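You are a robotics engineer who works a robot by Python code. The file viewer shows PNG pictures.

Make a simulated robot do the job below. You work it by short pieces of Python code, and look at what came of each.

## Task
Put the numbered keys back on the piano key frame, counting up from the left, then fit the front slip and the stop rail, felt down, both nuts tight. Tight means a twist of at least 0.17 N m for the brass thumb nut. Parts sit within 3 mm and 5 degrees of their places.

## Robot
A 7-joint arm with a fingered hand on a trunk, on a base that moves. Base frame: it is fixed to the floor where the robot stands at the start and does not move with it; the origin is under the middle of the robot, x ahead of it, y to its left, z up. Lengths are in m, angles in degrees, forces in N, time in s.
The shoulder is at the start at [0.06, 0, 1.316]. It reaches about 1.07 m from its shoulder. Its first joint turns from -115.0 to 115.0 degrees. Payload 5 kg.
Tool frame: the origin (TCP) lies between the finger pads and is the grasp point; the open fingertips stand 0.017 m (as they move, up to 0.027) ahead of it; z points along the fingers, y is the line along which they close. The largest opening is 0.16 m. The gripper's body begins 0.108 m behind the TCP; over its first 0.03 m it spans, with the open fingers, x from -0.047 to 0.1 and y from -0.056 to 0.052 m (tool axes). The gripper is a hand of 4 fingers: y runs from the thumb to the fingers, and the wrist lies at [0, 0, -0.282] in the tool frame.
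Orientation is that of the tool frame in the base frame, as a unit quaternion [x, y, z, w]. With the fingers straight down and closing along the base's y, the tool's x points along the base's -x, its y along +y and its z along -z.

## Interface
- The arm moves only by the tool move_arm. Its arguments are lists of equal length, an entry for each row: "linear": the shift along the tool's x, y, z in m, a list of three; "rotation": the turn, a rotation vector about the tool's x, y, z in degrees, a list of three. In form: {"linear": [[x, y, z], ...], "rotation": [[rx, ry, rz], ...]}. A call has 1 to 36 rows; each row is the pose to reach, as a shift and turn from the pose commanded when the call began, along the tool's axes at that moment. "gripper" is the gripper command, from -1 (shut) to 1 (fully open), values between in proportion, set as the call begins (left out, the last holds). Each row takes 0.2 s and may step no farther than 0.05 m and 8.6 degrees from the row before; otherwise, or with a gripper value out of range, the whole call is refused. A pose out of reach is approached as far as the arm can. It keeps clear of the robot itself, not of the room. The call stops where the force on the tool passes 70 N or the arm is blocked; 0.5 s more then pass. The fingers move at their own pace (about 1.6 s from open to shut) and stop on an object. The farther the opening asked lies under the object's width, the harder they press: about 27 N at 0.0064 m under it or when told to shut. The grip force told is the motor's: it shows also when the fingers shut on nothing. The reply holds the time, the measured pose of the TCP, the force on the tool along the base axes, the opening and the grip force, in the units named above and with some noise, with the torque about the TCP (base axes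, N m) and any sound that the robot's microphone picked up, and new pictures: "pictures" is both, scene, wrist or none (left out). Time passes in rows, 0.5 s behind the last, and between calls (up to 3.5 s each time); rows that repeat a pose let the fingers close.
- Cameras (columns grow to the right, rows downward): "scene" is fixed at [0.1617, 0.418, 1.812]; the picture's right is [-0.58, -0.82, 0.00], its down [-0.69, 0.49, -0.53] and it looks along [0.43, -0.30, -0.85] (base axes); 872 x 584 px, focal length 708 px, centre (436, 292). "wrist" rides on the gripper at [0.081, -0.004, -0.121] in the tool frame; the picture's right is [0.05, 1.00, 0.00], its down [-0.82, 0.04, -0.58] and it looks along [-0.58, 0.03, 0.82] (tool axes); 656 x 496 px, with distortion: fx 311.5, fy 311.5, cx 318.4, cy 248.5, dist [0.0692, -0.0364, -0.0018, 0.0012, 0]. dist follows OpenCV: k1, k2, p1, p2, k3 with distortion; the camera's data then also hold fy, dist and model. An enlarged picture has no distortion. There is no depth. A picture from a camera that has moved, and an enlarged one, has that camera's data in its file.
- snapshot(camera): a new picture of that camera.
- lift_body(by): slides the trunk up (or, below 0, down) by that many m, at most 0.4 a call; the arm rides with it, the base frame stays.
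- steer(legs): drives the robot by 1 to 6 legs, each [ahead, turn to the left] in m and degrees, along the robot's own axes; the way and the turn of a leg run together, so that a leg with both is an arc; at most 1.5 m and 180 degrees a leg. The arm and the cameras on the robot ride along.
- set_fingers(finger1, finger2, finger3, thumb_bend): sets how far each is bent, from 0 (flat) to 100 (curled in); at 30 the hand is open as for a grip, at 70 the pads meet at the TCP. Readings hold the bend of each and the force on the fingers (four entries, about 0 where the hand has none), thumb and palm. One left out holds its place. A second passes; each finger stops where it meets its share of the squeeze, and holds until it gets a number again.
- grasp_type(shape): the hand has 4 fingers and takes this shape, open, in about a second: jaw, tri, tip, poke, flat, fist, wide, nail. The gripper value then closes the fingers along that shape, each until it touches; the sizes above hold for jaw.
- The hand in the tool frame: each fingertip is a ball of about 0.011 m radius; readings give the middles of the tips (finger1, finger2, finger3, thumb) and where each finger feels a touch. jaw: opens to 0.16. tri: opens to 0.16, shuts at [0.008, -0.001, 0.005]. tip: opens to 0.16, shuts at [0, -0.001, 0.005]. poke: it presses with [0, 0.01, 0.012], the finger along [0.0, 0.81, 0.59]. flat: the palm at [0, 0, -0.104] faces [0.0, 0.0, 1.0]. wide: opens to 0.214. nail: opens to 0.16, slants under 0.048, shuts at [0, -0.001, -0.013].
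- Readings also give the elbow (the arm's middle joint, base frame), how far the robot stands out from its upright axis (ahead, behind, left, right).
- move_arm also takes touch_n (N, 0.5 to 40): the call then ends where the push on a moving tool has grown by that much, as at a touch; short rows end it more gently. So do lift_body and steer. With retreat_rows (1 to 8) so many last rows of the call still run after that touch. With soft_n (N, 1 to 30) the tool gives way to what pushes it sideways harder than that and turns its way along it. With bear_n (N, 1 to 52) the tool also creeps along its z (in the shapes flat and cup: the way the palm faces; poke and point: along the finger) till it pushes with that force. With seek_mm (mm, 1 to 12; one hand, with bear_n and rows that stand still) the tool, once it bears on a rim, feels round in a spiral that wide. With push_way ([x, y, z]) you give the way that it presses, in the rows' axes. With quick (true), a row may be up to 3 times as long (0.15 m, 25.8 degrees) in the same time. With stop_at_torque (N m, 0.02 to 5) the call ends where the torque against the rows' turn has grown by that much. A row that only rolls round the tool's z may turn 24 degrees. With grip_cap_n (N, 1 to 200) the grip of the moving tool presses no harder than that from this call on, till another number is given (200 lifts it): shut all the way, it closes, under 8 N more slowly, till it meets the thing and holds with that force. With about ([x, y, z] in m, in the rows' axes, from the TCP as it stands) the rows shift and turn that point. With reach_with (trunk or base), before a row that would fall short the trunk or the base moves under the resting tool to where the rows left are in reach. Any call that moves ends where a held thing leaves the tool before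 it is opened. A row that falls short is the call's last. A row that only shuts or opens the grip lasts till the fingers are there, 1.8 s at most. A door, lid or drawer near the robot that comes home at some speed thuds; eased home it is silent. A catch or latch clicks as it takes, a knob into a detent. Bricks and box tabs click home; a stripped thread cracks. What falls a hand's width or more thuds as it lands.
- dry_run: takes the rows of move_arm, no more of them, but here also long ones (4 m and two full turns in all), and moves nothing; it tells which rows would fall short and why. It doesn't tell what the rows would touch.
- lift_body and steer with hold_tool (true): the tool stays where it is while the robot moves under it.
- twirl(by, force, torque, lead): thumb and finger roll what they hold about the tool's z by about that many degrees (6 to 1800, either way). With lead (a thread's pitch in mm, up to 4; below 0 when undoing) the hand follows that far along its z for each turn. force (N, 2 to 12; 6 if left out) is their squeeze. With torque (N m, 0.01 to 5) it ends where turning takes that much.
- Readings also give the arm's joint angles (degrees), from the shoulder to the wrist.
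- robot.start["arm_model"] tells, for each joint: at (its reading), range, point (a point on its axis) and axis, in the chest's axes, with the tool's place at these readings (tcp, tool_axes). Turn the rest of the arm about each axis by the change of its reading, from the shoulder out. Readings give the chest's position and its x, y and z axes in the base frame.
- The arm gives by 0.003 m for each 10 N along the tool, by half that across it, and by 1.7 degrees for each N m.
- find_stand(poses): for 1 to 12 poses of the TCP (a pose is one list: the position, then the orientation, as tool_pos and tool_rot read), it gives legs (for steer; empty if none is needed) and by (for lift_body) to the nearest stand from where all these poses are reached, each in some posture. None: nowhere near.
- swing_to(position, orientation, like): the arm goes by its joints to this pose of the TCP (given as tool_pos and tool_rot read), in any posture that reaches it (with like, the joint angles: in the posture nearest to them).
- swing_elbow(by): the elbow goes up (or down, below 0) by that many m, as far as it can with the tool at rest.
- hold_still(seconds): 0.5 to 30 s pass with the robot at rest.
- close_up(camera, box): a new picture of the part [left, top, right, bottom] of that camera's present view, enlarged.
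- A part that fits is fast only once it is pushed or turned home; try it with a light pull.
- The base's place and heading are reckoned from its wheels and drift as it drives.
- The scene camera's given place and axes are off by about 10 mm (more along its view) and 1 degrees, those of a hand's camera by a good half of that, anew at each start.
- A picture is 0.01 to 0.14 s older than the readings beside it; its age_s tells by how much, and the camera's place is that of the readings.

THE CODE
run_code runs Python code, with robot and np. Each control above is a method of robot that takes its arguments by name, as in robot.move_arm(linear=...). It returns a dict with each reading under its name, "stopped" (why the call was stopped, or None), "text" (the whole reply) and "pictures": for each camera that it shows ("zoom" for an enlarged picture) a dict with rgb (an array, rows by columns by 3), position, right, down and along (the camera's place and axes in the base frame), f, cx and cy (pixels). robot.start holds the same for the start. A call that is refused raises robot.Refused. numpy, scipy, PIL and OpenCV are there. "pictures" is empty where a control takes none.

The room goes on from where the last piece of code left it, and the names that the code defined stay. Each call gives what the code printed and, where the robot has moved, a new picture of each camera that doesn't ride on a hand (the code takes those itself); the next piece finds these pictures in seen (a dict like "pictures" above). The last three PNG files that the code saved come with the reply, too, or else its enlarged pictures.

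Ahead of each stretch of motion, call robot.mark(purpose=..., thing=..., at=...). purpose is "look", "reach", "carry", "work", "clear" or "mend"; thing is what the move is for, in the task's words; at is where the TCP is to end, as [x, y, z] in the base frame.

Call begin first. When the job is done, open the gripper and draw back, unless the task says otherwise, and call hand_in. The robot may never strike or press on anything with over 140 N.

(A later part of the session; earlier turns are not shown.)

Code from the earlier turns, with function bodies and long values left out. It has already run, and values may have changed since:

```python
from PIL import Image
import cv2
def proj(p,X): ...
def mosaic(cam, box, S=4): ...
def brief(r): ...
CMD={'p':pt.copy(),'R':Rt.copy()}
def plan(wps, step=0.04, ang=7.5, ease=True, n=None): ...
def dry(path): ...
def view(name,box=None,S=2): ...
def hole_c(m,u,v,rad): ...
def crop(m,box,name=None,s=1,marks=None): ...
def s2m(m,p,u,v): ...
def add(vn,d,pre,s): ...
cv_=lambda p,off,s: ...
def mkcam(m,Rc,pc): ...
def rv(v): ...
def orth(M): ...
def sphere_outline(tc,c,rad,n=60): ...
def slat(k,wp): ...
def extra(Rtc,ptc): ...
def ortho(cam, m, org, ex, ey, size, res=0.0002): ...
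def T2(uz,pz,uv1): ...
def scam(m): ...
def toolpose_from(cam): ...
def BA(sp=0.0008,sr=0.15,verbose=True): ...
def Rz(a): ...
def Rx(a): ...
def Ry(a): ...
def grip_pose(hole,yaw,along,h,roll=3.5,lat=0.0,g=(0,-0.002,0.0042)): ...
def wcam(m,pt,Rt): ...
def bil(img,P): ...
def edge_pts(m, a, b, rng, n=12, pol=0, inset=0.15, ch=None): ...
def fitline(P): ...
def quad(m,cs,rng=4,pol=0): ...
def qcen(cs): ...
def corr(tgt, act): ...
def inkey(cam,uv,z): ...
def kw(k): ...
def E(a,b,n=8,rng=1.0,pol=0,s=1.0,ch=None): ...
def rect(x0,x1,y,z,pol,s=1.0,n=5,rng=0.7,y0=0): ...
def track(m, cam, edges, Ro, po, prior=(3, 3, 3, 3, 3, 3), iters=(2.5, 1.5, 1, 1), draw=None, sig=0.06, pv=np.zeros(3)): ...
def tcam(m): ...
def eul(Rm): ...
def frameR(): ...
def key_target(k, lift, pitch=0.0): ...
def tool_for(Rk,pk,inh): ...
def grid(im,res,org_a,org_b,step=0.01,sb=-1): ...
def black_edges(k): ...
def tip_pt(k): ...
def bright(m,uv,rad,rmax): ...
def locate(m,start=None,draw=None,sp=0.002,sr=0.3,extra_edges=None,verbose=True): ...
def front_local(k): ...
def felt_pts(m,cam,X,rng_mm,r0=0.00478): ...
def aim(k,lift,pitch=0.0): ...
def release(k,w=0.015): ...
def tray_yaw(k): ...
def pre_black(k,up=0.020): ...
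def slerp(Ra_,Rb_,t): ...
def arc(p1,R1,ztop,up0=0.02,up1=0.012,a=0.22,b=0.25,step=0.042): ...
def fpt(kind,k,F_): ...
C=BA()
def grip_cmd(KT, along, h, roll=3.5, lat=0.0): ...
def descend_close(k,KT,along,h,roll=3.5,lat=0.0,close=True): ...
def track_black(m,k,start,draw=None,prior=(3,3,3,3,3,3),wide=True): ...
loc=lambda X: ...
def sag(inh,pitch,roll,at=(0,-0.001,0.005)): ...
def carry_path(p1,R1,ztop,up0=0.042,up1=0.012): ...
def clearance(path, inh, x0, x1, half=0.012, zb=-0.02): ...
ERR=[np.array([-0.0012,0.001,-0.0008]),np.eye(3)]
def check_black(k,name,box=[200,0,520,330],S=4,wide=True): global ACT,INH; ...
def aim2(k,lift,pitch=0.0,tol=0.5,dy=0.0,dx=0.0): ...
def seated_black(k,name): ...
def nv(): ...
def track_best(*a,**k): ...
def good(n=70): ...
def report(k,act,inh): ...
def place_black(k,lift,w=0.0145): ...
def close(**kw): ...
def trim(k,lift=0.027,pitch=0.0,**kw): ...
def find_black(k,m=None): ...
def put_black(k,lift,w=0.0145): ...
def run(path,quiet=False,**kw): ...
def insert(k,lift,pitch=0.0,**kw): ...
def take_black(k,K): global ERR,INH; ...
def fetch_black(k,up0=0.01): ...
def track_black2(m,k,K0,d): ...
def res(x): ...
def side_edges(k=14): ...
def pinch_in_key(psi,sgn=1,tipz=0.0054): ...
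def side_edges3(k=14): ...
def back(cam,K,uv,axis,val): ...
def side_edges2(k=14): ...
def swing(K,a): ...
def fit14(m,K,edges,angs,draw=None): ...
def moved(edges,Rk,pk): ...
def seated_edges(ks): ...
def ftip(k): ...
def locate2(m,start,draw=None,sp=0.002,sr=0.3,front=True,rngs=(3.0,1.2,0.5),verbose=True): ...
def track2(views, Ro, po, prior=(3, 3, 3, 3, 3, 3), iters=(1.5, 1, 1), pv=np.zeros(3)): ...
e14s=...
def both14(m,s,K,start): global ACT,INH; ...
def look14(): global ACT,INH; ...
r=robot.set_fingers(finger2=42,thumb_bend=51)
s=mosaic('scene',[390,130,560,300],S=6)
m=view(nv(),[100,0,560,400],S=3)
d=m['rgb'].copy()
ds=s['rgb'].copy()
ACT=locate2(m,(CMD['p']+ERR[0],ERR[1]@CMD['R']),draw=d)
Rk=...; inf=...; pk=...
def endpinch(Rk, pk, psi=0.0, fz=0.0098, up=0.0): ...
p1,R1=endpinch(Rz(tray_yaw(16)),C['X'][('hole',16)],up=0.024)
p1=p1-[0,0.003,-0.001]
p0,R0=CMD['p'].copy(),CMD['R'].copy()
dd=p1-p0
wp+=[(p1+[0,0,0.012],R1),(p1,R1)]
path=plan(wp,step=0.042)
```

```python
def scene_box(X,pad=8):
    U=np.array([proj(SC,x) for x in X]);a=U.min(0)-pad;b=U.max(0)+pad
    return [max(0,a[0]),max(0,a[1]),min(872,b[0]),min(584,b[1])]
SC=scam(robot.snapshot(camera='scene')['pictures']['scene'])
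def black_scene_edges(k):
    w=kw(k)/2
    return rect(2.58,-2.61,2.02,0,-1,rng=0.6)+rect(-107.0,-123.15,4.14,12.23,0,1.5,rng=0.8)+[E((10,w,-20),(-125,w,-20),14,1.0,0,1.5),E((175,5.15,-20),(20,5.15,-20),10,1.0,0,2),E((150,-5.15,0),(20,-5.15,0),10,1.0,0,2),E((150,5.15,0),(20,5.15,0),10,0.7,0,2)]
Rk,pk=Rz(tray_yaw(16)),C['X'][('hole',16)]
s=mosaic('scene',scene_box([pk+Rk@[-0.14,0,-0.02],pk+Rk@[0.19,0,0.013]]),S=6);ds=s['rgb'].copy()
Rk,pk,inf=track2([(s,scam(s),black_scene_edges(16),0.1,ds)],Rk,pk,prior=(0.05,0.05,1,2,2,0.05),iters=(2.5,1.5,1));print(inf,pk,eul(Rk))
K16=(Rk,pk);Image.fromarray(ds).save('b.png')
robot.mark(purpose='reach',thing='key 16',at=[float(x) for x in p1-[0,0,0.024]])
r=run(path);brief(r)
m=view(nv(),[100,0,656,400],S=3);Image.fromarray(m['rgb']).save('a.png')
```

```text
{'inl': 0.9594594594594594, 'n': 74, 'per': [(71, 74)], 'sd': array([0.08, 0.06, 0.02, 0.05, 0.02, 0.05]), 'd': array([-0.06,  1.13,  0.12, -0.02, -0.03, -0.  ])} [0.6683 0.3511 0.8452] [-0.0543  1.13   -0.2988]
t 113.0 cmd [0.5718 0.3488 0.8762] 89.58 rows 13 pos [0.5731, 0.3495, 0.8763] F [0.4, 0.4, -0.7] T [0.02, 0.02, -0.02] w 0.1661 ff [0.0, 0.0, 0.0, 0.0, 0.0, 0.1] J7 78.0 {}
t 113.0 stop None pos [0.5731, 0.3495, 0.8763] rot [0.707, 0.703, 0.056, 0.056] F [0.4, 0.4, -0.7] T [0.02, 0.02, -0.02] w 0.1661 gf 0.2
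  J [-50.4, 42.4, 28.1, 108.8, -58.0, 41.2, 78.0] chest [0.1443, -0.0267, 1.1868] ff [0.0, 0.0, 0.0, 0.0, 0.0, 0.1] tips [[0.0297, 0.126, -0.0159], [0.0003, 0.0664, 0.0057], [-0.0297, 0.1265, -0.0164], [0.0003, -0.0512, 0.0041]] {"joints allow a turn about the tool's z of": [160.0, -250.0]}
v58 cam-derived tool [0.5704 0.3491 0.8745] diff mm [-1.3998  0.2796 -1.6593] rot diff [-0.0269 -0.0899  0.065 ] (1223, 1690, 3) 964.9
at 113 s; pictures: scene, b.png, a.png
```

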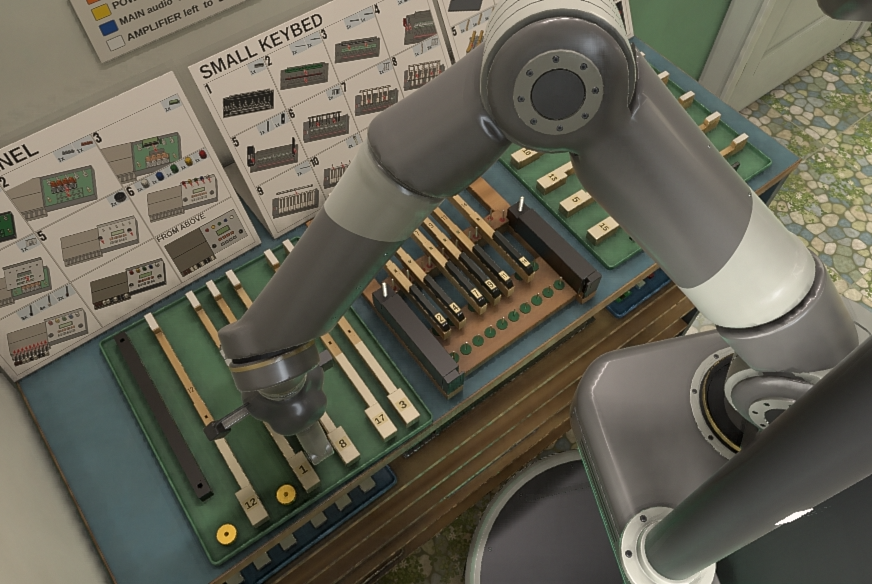

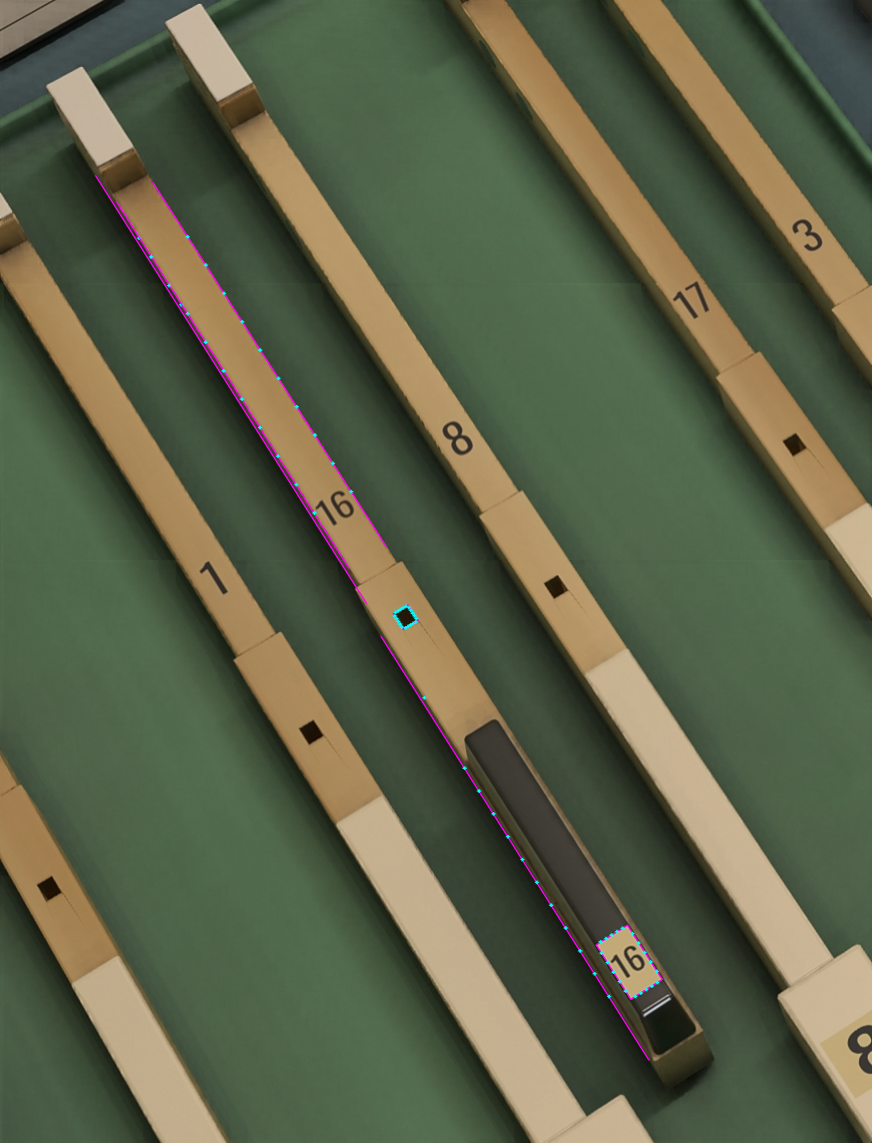

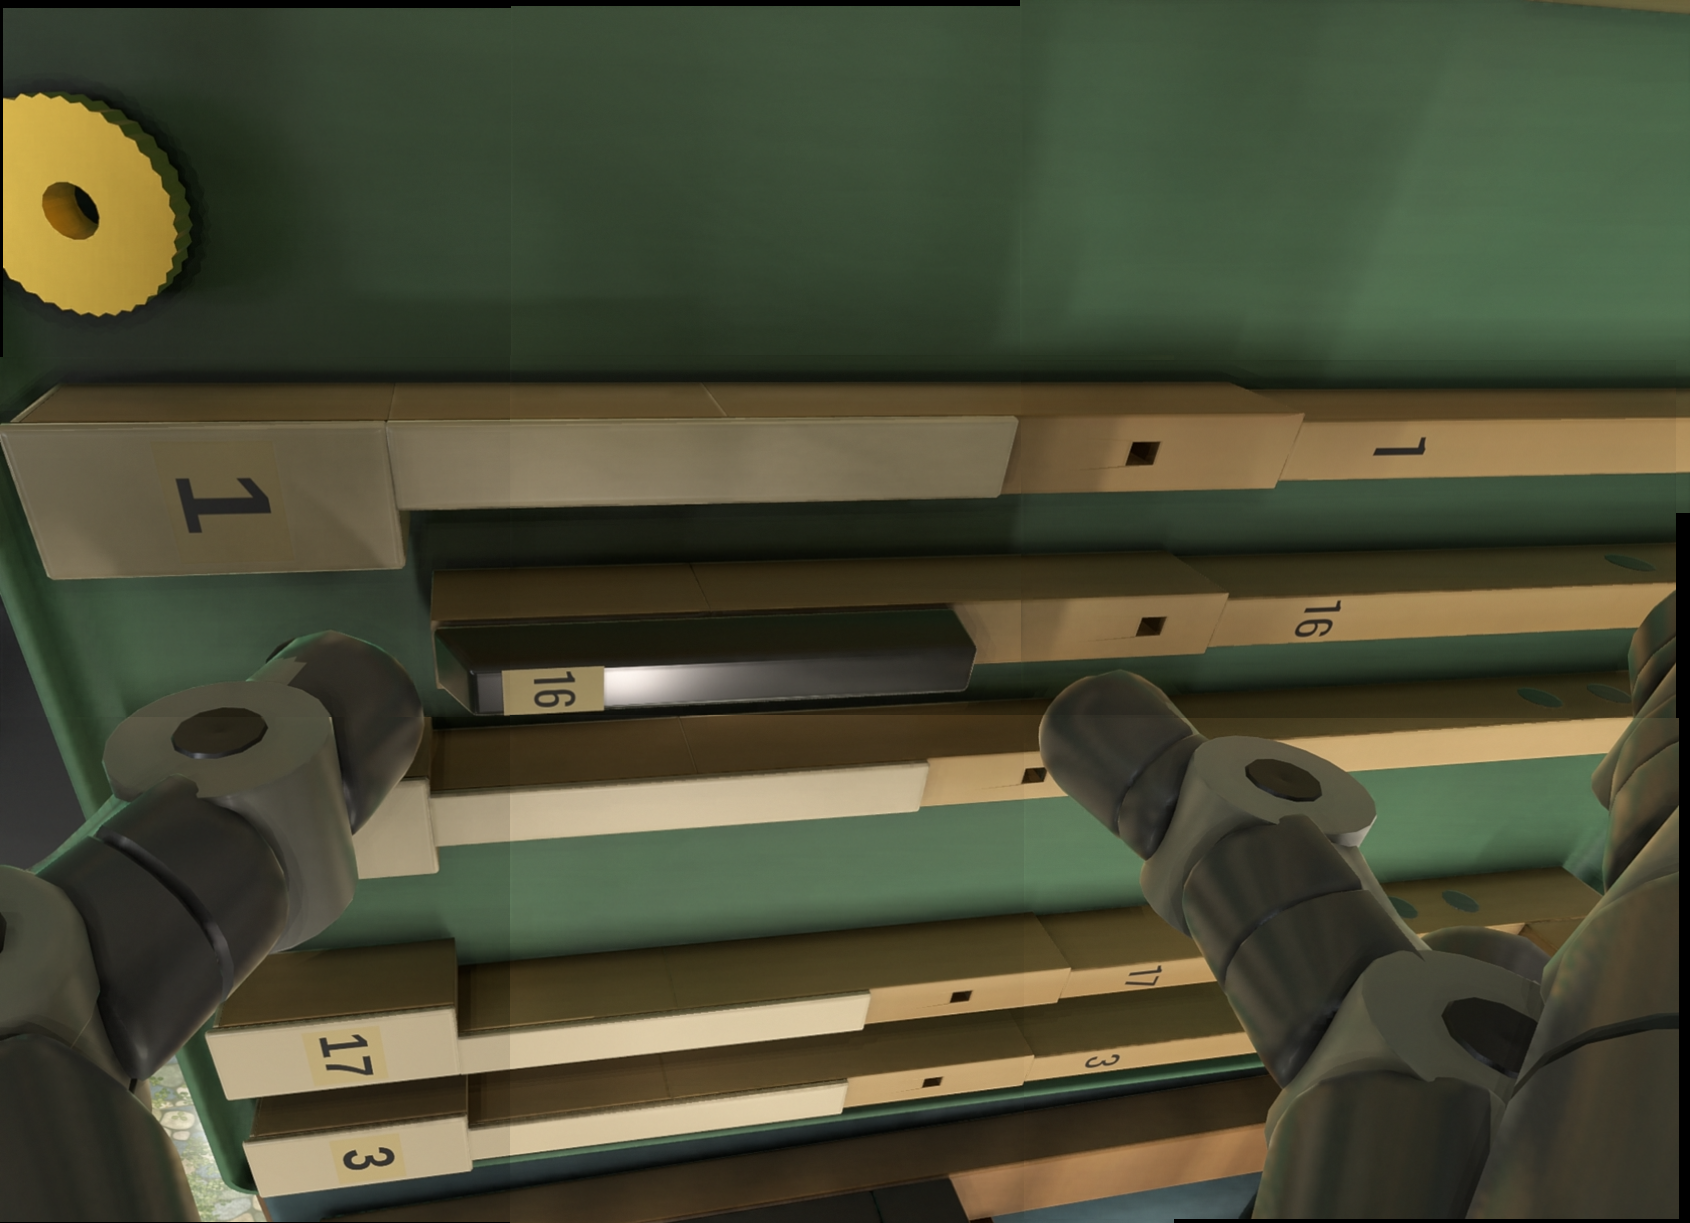

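```python
w=kw(16)/2
def left_edges(k,hole=True,lab=(-107.0,-123.15,4.14,12.23)):
    w=kw(k)/2
    e=[E((-125,w,-20),(10,w,-20),24,0.7,0,1.0),E((-38,w,0),(12,w,0),8,0.7,0,1.0),E((-38,-w,0),(12,-w,0),8,0.7,0,1.0),
       E((18,5.15,0),(110,5.15,0),12,0.7,0,1.5),E((18,-5.15,0),(110,-5.15,0),12,0.7,0,1.5),E((-133.8,w,-2),(-133.8,w,-19),5,0.8,0,2)]
    if hole: e+=rect(2.58,-2.61,2.02,0,-1,rng=0.6)
    if lab: e+=rect(*lab,0,1.0,rng=0.8,n=7)
    return e
Kt=(CMD['R'].T@Rz(-0.35),CMD['R'].T@(C['X'][('hole',16)]-CMD['p']-[0,0.002,-0.001]))
d=m['rgb'].copy();tc=tcam(m)
Rb,pb,inf=track_best(m,tc,left_edges(16),*Kt,[(x,y,z) for x in(-1.5,0,1.5) for y in(-1.5,0,1.5) for z in (0,)],draw=d,prior=(0.3,0.3,1,3,3,2),iters=(1.5,1,1))
print(inf,pb*1e3,eul(CMD['R']@Rb),CMD['p']+CMD['R']@pb)
K=(Rb,pb)
Image.fromarray(cv2.resize(d[520:760,400:1400],None,fx=1.7,fy=1.7,interpolation=cv2.INTER_CUBIC)).save('a.png')
cs=quad(m,np.array([proj(tc,Rb@np.array(q)*1e-3+pb) for q in((-107,4.14,12.23),(-107,-4.14,12.23),(-123.15,-4.14,12.23),(-123.15,4.14,12.23))]))
for c in cs: print(back(tc,K,c,2,12.23))
# the scene picture, key lying flat
Kf=(Rz(-0.35),K16[1]);sc_=scam(s)
cs=quad(s,np.array([proj(sc_,K16[0]@np.array(q)*1e-3+K16[1]) for q in((-107,4.14,12.23),(-107,-4.14,12.23),(-123.15,-4.14,12.23),(-123.15,4.14,12.23))]),rng=2)
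for c in cs: print('scene',back(sc_,Kf,c,2,12.23))
```

```text
{'inl': 0.9572649572649573, 'n': 117, 'sd': array([0.07, 0.08, 0.05, 0.03, 0.03, 0.05]), 'd': array([ 0.  ,  0.01, -0.  , -0.  , -0.  ,  0.  ])} [-0.4596 90.6056 45.6762] [ 0.8714  0.9998 -0.798 ] [0.6684 0.3477 0.8453]
[-107.1302    4.1513   12.23  ]
[-106.9473   -4.2733   12.23  ]
[-123.0861   -4.222    12.23  ]
[-123.136     4.1798   12.23  ]
scene [-105.7995    3.9397   12.23  ]
scene [-105.7943   -4.2711   12.23  ]
scene [-121.9201   -4.3121   12.23  ]
scene [-121.9428    3.906    12.23  ]
at 113 s; pictures: a.png
```

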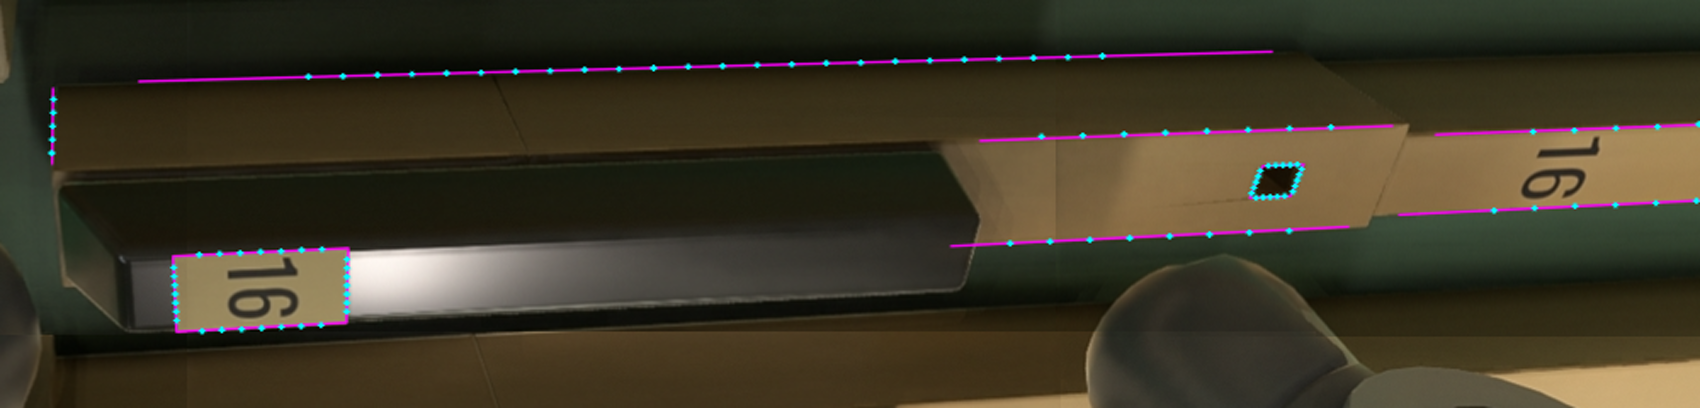

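```python
for lx,lz in ((-107,12.23),(-106.5,12.7),(-106.2,13.1),(-106.0,12.7),(-105.8,12.23),(-106.6,13.6)):
    lab=(lx,lx-16.15,4.14,lz)
    Rb,pb,inf=track(m,tc,left_edges(16,lab=lab),*K,prior=(2,2,2,3,3,3),iters=(2,1.5,1))
    e=black_scene_edges(16);e[4:8]=rect(*lab,0,1.5,rng=0.8)
    R2,p2,inf2=track2([(s,scam(s),e,0.1,None)],*K16,prior=(0.05,1,1,2,2,0.05),iters=(2.5,1.5,1))
    print(lab,'wrist',inf['inl'],eul(CMD['R']@Rb).round(2),(CMD['p']+CMD['R']@pb),'scene',eul(R2).round(2))
Rb,pb,inf=track(m,tc,left_edges(16,lab=None),*K,prior=(2,2,2,3,3,3),iters=(2,1.5,1));print(inf,eul(CMD['R']@Rb).round(2),(CMD['p']+CMD['R']@pb))
```

```text
(-107, -123.15, 4.14, 12.23) wrist 0.9572649572649573 [ 0.87  1.   -0.8 ] [0.6684 0.3477 0.8453] scene [-0.09  1.14 -0.3 ]
(-106.5, -122.65, 4.14, 12.7) wrist 1.0 [ 0.66  0.25 -0.45] [0.6681 0.3479 0.8456] scene [-0.09  0.49 -0.27]
(-106.2, -122.35, 4.14, 13.1) wrist 0.9829059829059829 [ 0.43 -0.15 -0.28] [0.6679 0.3481 0.8459] scene [-0.11  0.05 -0.25]
(-106.0, -122.15, 4.14, 12.7) wrist 0.9739130434782609 [ 0.53  0.17 -0.4 ] [0.6676 0.3482 0.8462] scene [-0.09  0.02 -0.24]
(-105.8, -121.94999999999999, 4.14, 12.23) wrist 0.9824561403508771 [ 0.73  0.45 -0.49] [0.6673 0.3484 0.8466] scene [-0.08  0.02 -0.23]
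(-106.6, -122.75, 4.14, 13.6) wrist 0.9487179487179487 [ 0.07  0.01 -0.44] [0.6683 0.3479 0.8455] scene [-0.14  0.23 -0.26]
{'inl': 1.0, 'n': 89, 'sd': array([0.15, 0.3 , 0.16, 0.09, 0.07, 0.1 ]), 'd': array([-0.32, -0.38,  0.15, -0.09,  0.11,  0.11])} [ 0.55  0.61 -0.66] [0.6683 0.3478 0.8454]
at 113 s; pictures: none, as the robot has not moved
```

```python
LAB=(-106.3,-122.45,4.14,13.1)
Rb,pb,inf=track(m,tc,left_edges(16,lab=LAB),*K,prior=(2,2,2,3,3,3),iters=(2,1.5,1))
Rk=CMD['R']@Rb;pk=CMD['p']+CMD['R']@pb;print(eul(Rk),pk)
Rk=Rz(eul(Rk)[2])
pc,Rc=endpinch(Rk,pk,fz=0.0100);dz=CMD['p'][2]-pc[2];print((pc-CMD['p'])*1e3)
r=run([(pc+[0,0,dz*0.6],Rc),(pc+[0,0,dz*0.2],Rc),(pc,Rc)],touch_n=2.5)
K=(CMD['R'].T@Rk,CMD['R'].T@(pk-CMD['p']))
m=view(nv(),[100,120,656,330],S=3);d=m['rgb'].copy();tc=tcam(m)
Rb,pb,inf=track_best(m,tc,left_edges(16,lab=LAB),*K,[(x,y,z) for x in(-1.2,0,1.2) for y in(-1.2,0,1.2) for z in (0,)],draw=d,prior=(1,1,1,3,3,3),iters=(1.5,1,1));K=(Rb,pb)
print(inf,pb*1e3,eul(CMD['R']@Rb))
for t in r['fingertips']: print((Rb.T@(np.array(t)-pb)*1e3).round(1))
Image.fromarray(d).save('a.png')
```

```text
[ 0.4405 -0.0936 -0.3092] [0.668  0.348  0.8458]
[ -0.327   -0.31   -24.3295]
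t 114.4 cmd [0.5714 0.3485 0.8518] 89.69 rows 3 pos [0.5733, 0.3509, 0.8518] F [0.4, 0.8, 0.3] T [-0.01, 0.01, 0.0] w 0.1661 ff [0.0, 0.1, 0.1, 0.0, 0.1, 0.1] J7 81.6 {}
v59 cam-derived tool [0.5721 0.3512 0.8508] diff mm [ 0.6542  2.6621 -1.0788] rot diff [0.1318 0.0775 0.0679] (646, 1680, 3) 964.4
{'inl': 0.9351851851851852, 'n': 108, 'sd': array([0.08, 0.09, 0.06, 0.04, 0.04, 0.05]), 'd': array([ 0.01, -0.01,  0.  ,  0.  , -0.  , -0.  ])} [-0.6465 93.5894 20.8531] [ 0.4231 -0.2286 -0.2079]
[26.4 30.6 41.1]
[-29.2   1.1  10.8]
[ 26.7 -28.8  42.1]
[-145.6    1.2   -5.9]
at 114 s; pictures: scene, a.png
```

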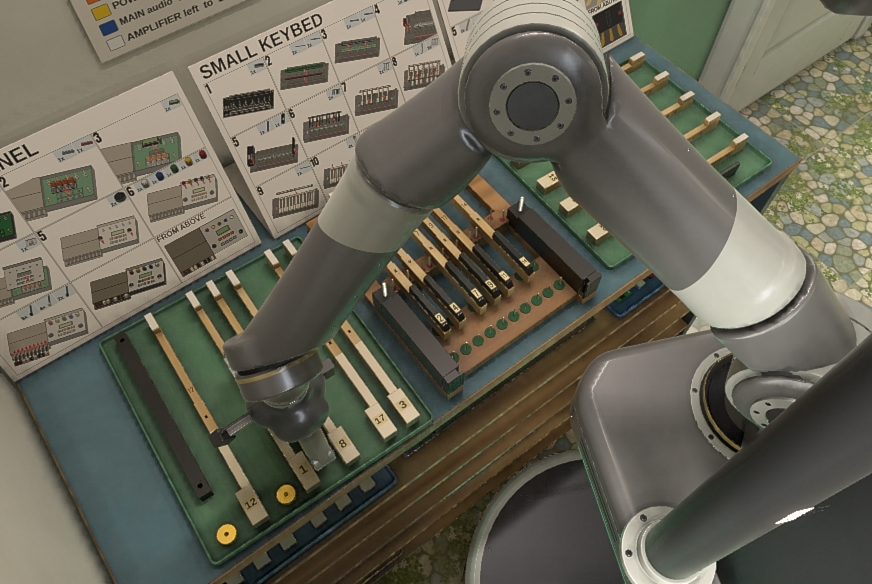

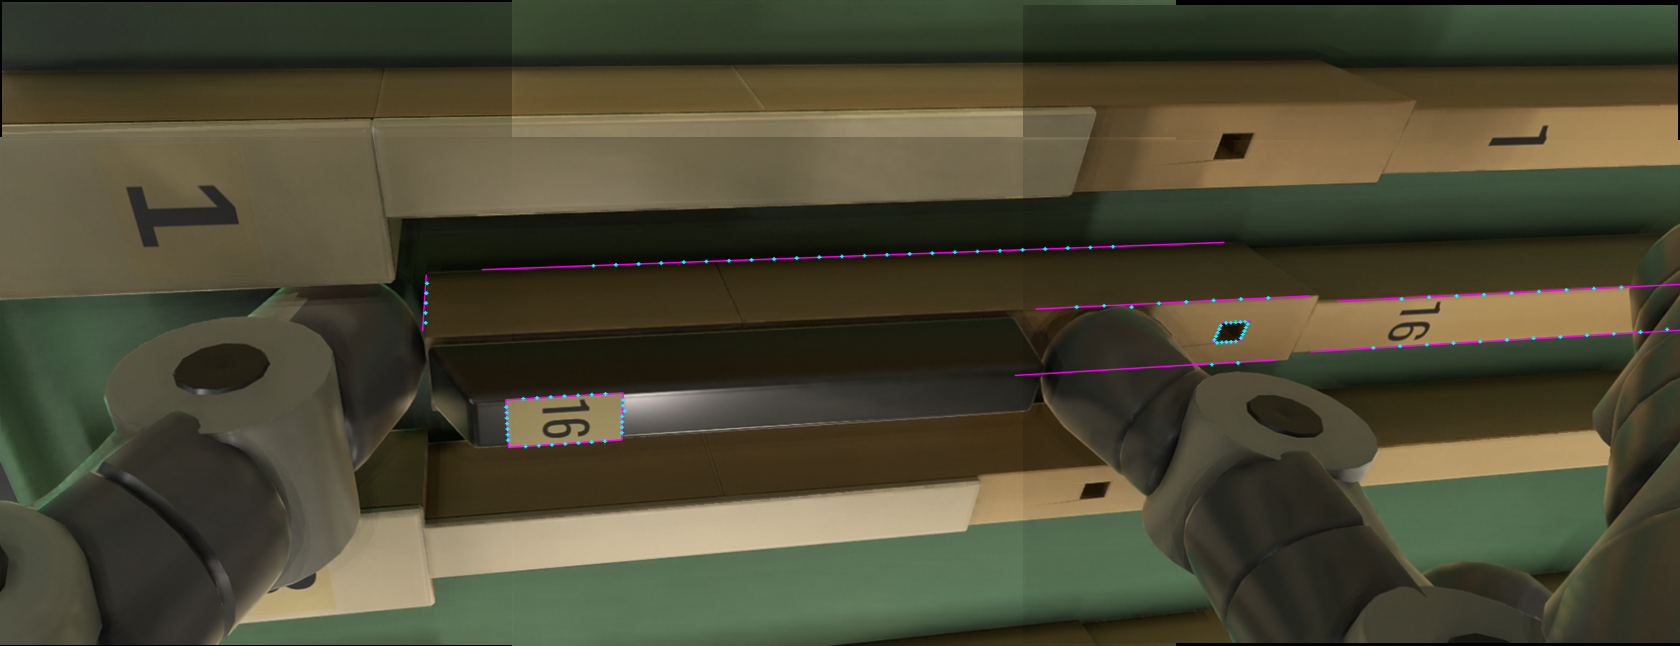

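```python
r=robot.set_fingers(finger2=56,thumb_bend=60);brief(r);print(r['bend'])
m=view(nv(),[100,120,656,330],S=3);d=m['rgb'].copy();tc=tcam(m)
def left_edges2(k):
    w=kw(k)/2
    return [E((-125,w,-20),(10,w,-20),24,0.7,0,1.0),E((-16,w,0),(14,w,0),8,0.7,0,1.0),E((18,5.15,0),(95,5.15,0),12,0.7,0,1.5),E((18,-5.15,0),(95,-5.15,0),12,0.7,0,1.5),E((-133.8,w,-2),(-133.8,w,-19),5,0.8,0,2)]+rect(2.58,-2.61,2.02,0,-1,rng=0.6)+rect(*LAB,0,1.0,rng=0.8,n=7)
def fit16(m,K,d=None,wide=1.2):
    Rb,pb,inf=track_best(m,tcam(m),left_edges2(16),*K,[(x,y,0) for x in(-2*wide,-wide,0,wide,2*wide) for y in(-wide,0,wide)],draw=d,prior=(2,1.5,1.5,3,3,3),iters=(1.5,1,1))
    print(inf,pb*1e3,eul(CMD['R']@Rb));return Rb,pb
K=fit16(m,K,d)
for t in r['fingertips']: print((K[0].T@(np.array(t)-K[1])*1e3).round(1))
for t in r['touch']:
    if t: print('touch',(K[0].T@(np.array(t)-K[1])*1e3).round(1))
Image.fromarray(d).save('a.png')
```

```text
t 115.5 stop None pos [0.5732, 0.3506, 0.852] rot [0.707, 0.703, 0.056, 0.056] F [-0.5, -1.0, 0.2] T [0.02, -0.01, -0.02] w 0.1545 gf 9.3
  J [-51.2, 45.4, 27.1, 108.3, -61.0, 39.1, 81.7] chest [0.1443, -0.0267, 1.1881] ff [0.1, 9.6, 0.1, 0.1, 9.7, 0.1] tips [[0.0297, 0.126, -0.0159], [-0.0003, 0.0703, 0.0067], [-0.0297, 0.1265, -0.0164], [0.0004, -0.0397, 0.0044]] {'mean force': [-0.24, 0.24, -0.15], 'touch': [None, [0.0004, 0.0628, 0.0044], None, [0.0004, -0.0306, 0.0056]]}
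[0.0, 40.0, 0.0, 57.0]
v60 cam-derived tool [0.5719 0.3509 0.8509] diff mm [ 0.4881  2.3754 -0.9815] rot diff [0.1441 0.0397 0.0362] (646, 1680, 3) 964.4
{'inl': 0.8735632183908046, 'n': 87, 'sd': array([0.11, 0.14, 0.1 , 0.07, 0.06, 0.09]), 'd': array([-0.03,  0.05, -0.03, -0.  ,  0.  ,  0.01])} [-0.5645 96.3468 20.8551] [ 0.1085  0.723  -0.6308]
[22.7 30.5 41.2]
[-28.1   0.1   9.5]
[ 23.5 -28.9  41.9]
[-136.9    0.2   -7.1]
touch [-35.9   0.8  10.5]
touch [-127.7    0.2   -6.7]
at 116 s; pictures: scene, a.png
```

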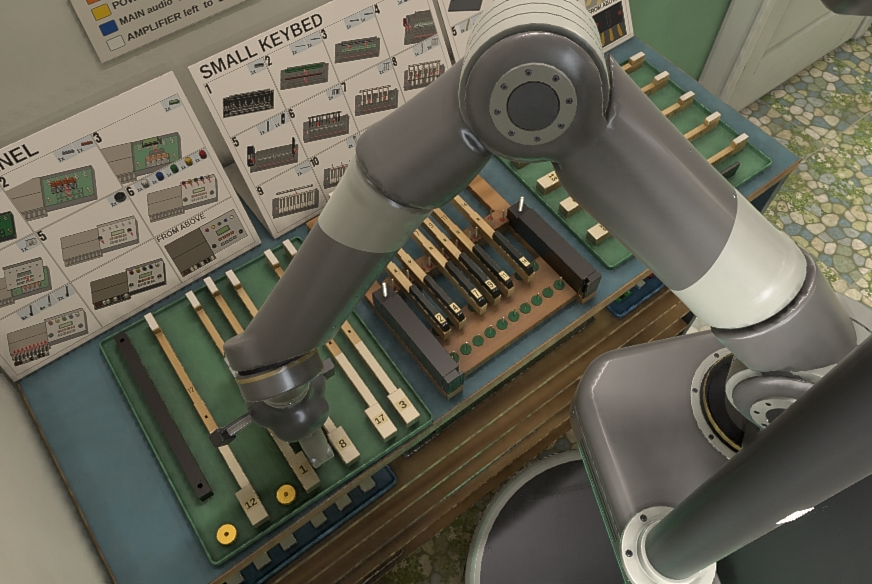

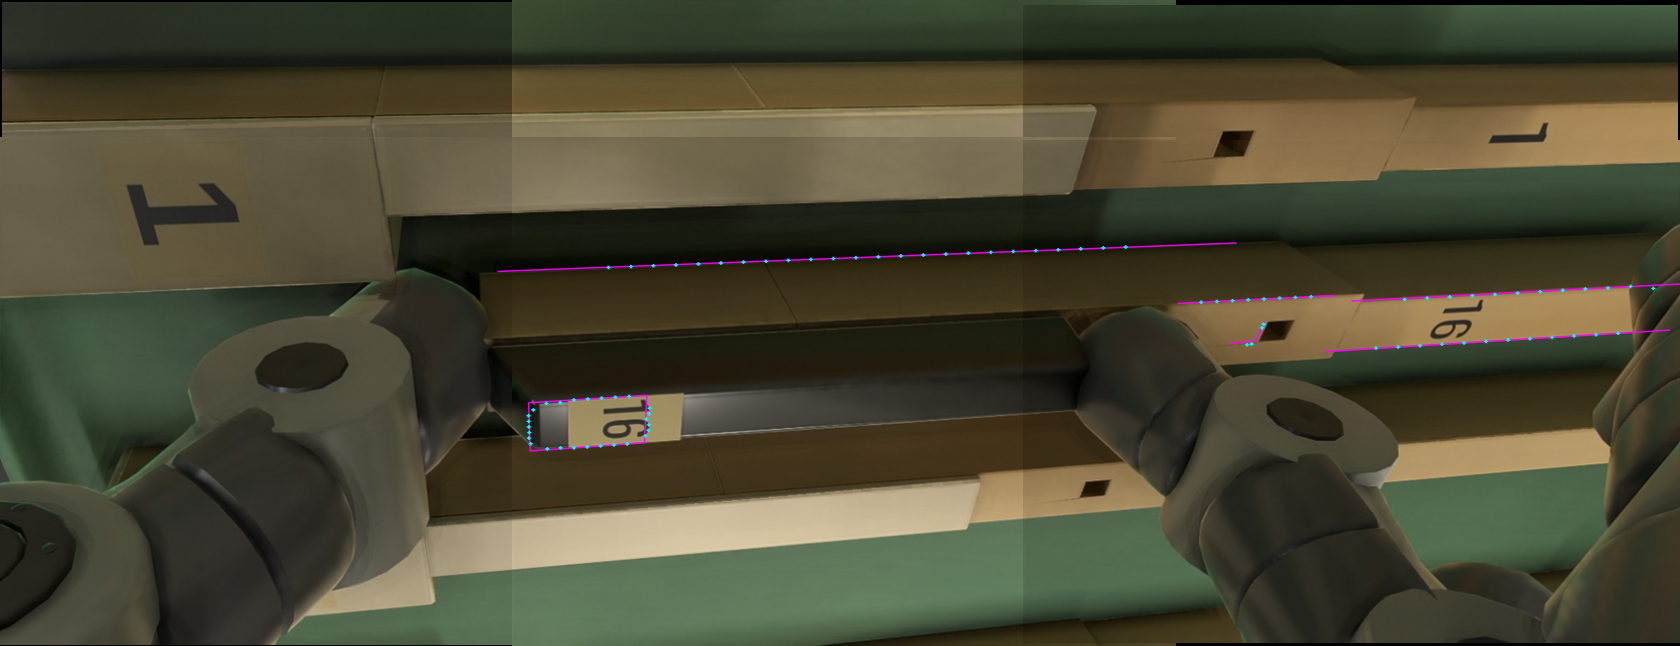

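```python
d=m['rgb'].copy();K=fit16(m,(K[0],K[1]+K[0]@[0.0055,0,0]),d)
for t in r['fingertips']: print((K[0].T@(np.array(t)-K[1])*1e3).round(1))
for t in r['touch']:
    if t: print('touch',(K[0].T@(np.array(t)-K[1])*1e3).round(1))
Image.fromarray(d).save('a.png')
INH=K;ERR=[np.array([0.0003,0.0015,-0.0008]),np.eye(3)]
ph,Rh=aim(16,0.030)
path=carry_path(ph,Rh,0.952);print(clearance(path,INH,-0.135,0.185,0.007));dry(path)
for p,Rm in path: print(loc(p))
```

```text
{'inl': 0.9714285714285714, 'n': 105, 'sd': array([0.08, 0.08, 0.06, 0.05, 0.04, 0.06]), 'd': array([ 0.01, -0.01,  0.  ,  0.  , -0.01, -0.  ])} [ -0.439  101.8322  21.5325] [ 0.3609  0.1509 -0.2551]
[17.8 30.4 40.7]
[-33.5   0.2   9.5]
[ 18.2 -29.   41.6]
[-142.4    0.9   -5.9]
touch [-41.3   0.9  10.6]
touch [-133.3    0.9   -5.7]
stud gap 18.1 mm, board gap 32 mm
0.01805180065306764
15 every row is in reach
fingertips at the last pose, as now bent (base frame): [[0.711, -0.056, 0.945], [0.661, -0.088, 0.914], [0.713, -0.116, 0.945], [0.552, -0.091, 0.898]]
[-95.6 341.9  19.6]
[-95.5 336.8  51.8]
[-95.1 302.4  76.8]
[-94.7 265.6  88.1]
[-94.2 227.8  94.1]
[-93.7 188.9  96.8]
[-93.3 150.7  96.8]
[-92.8 112.   96.6]
[-92.3  73.2  96.1]
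[-91.9  34.7  95.4]
[-91.4  -3.1  94.4]
[-91.  -39.7  93.1]
[-90.5 -81.7  83.2]
[-90.3 -97.8  67.2]
[-90.3 -97.8  55.6]
at 116 s; pictures: scene, a.png
```

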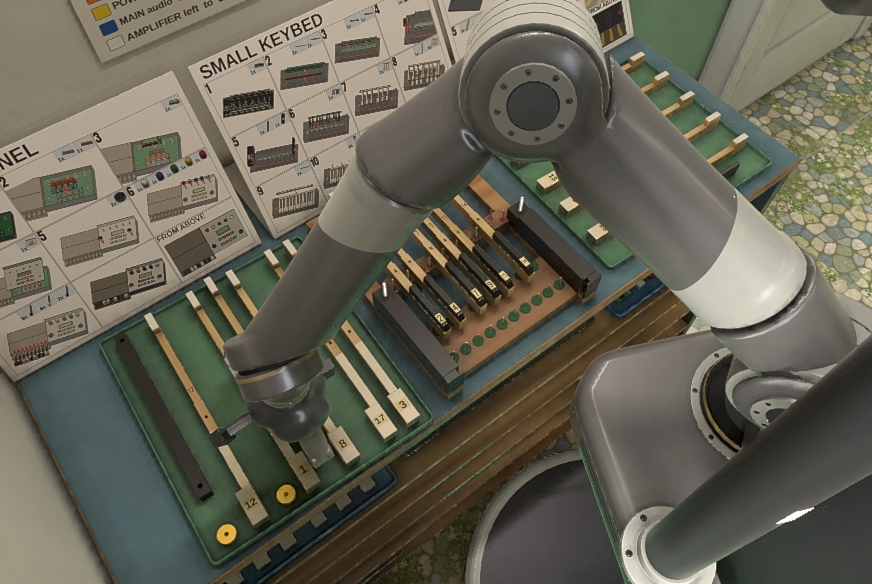

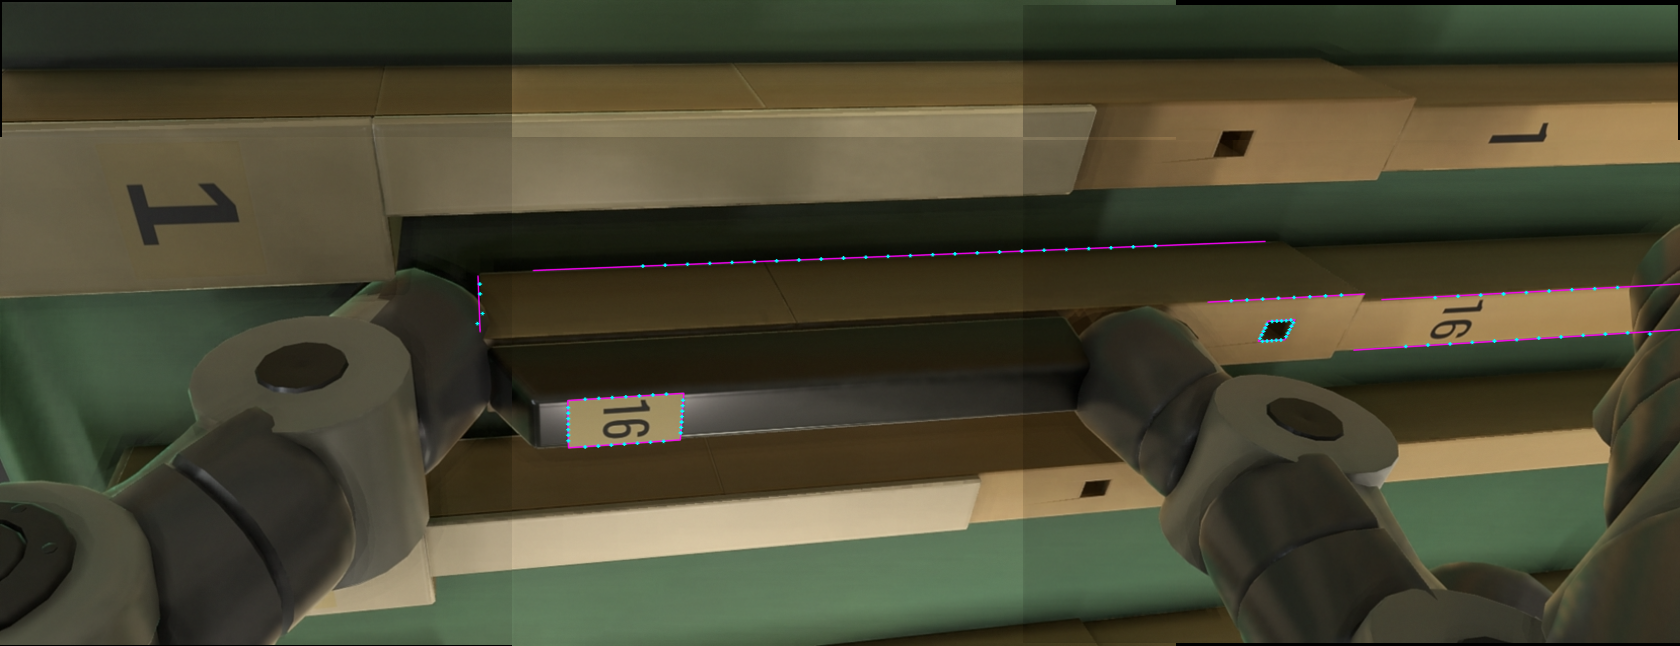

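```python
p0,R0=CMD['p'].copy(),CMD['R'].copy()
path=[(p0+[0,0,0.006],R0)]+path
robot.mark(purpose='carry',thing='key 16',at=[float(x) for x in ph-[0,0,0.027]])
r=run(path)
def look16(wide=1.0):
    global INH,ACT
    m=view(nv(),[100,0,600,400],S=3);d=m['rgb'].copy()
    ACT=locate2(m,(CMD['p']+ERR[0],ERR[1]@CMD['R']),draw=d)
    INH=fit16(m,INH,d,wide);ERR[:]=[ACT[0]-CMD['p'],ACT[1]@CMD['R'].T];print('err',ERR[0]*1e3,eul(ERR[1]))
    report(16,ACT,INH);Image.fromarray(d).save('a.png');return m
m=look16()
```

```text
t 119.2 cmd [ 0.5895 -0.0908  0.9108] 91.61 rows 16 pos [0.5892, -0.0897, 0.908] F [0.9, -0.5, -1.1] T [0.01, 0.1, 0.01] w 0.1536 ff [0.0, 10.0, 0.0, 0.1, 9.9, 0.1] J7 25.7 {}
v61 cam-derived tool [ 0.5887 -0.0905  0.9082] diff mm [-0.7997  0.2491 -2.5592] rot diff [ 0.0008  0.1311 -0.3855] (1224, 1515, 3) 967.8
locate: tips 4 felts 4 tip med 0.45 d [ 0.35  1.05 -0.26] [ 0.82 -1.51 -0.65] sd [0.13 0.22 0.15] [0.26 0.26 0.45]
{'inl': 0.8586956521739131, 'n': 92, 'sd': array([0.09, 0.08, 0.05, 0.05, 0.05, 0.06]), 'd': array([-0.,  0., -0., -0.,  0.,  0.])} [ -0.4555 103.2265  22.1207] [-0.0392  0.3438  1.6738]
err [ 1.1223 -0.0075 -1.4475] [ 0.3444  1.0492 -0.2532]
>>> key 16 hole bottom vs pin [ 1.65 -1.86 27.09] front vs pin [ 1.69 -1.41 29.75] roll,pitch,yaw [ 0.34  1.38 -0.24]
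at 119 s; pictures: scene, a.png
```

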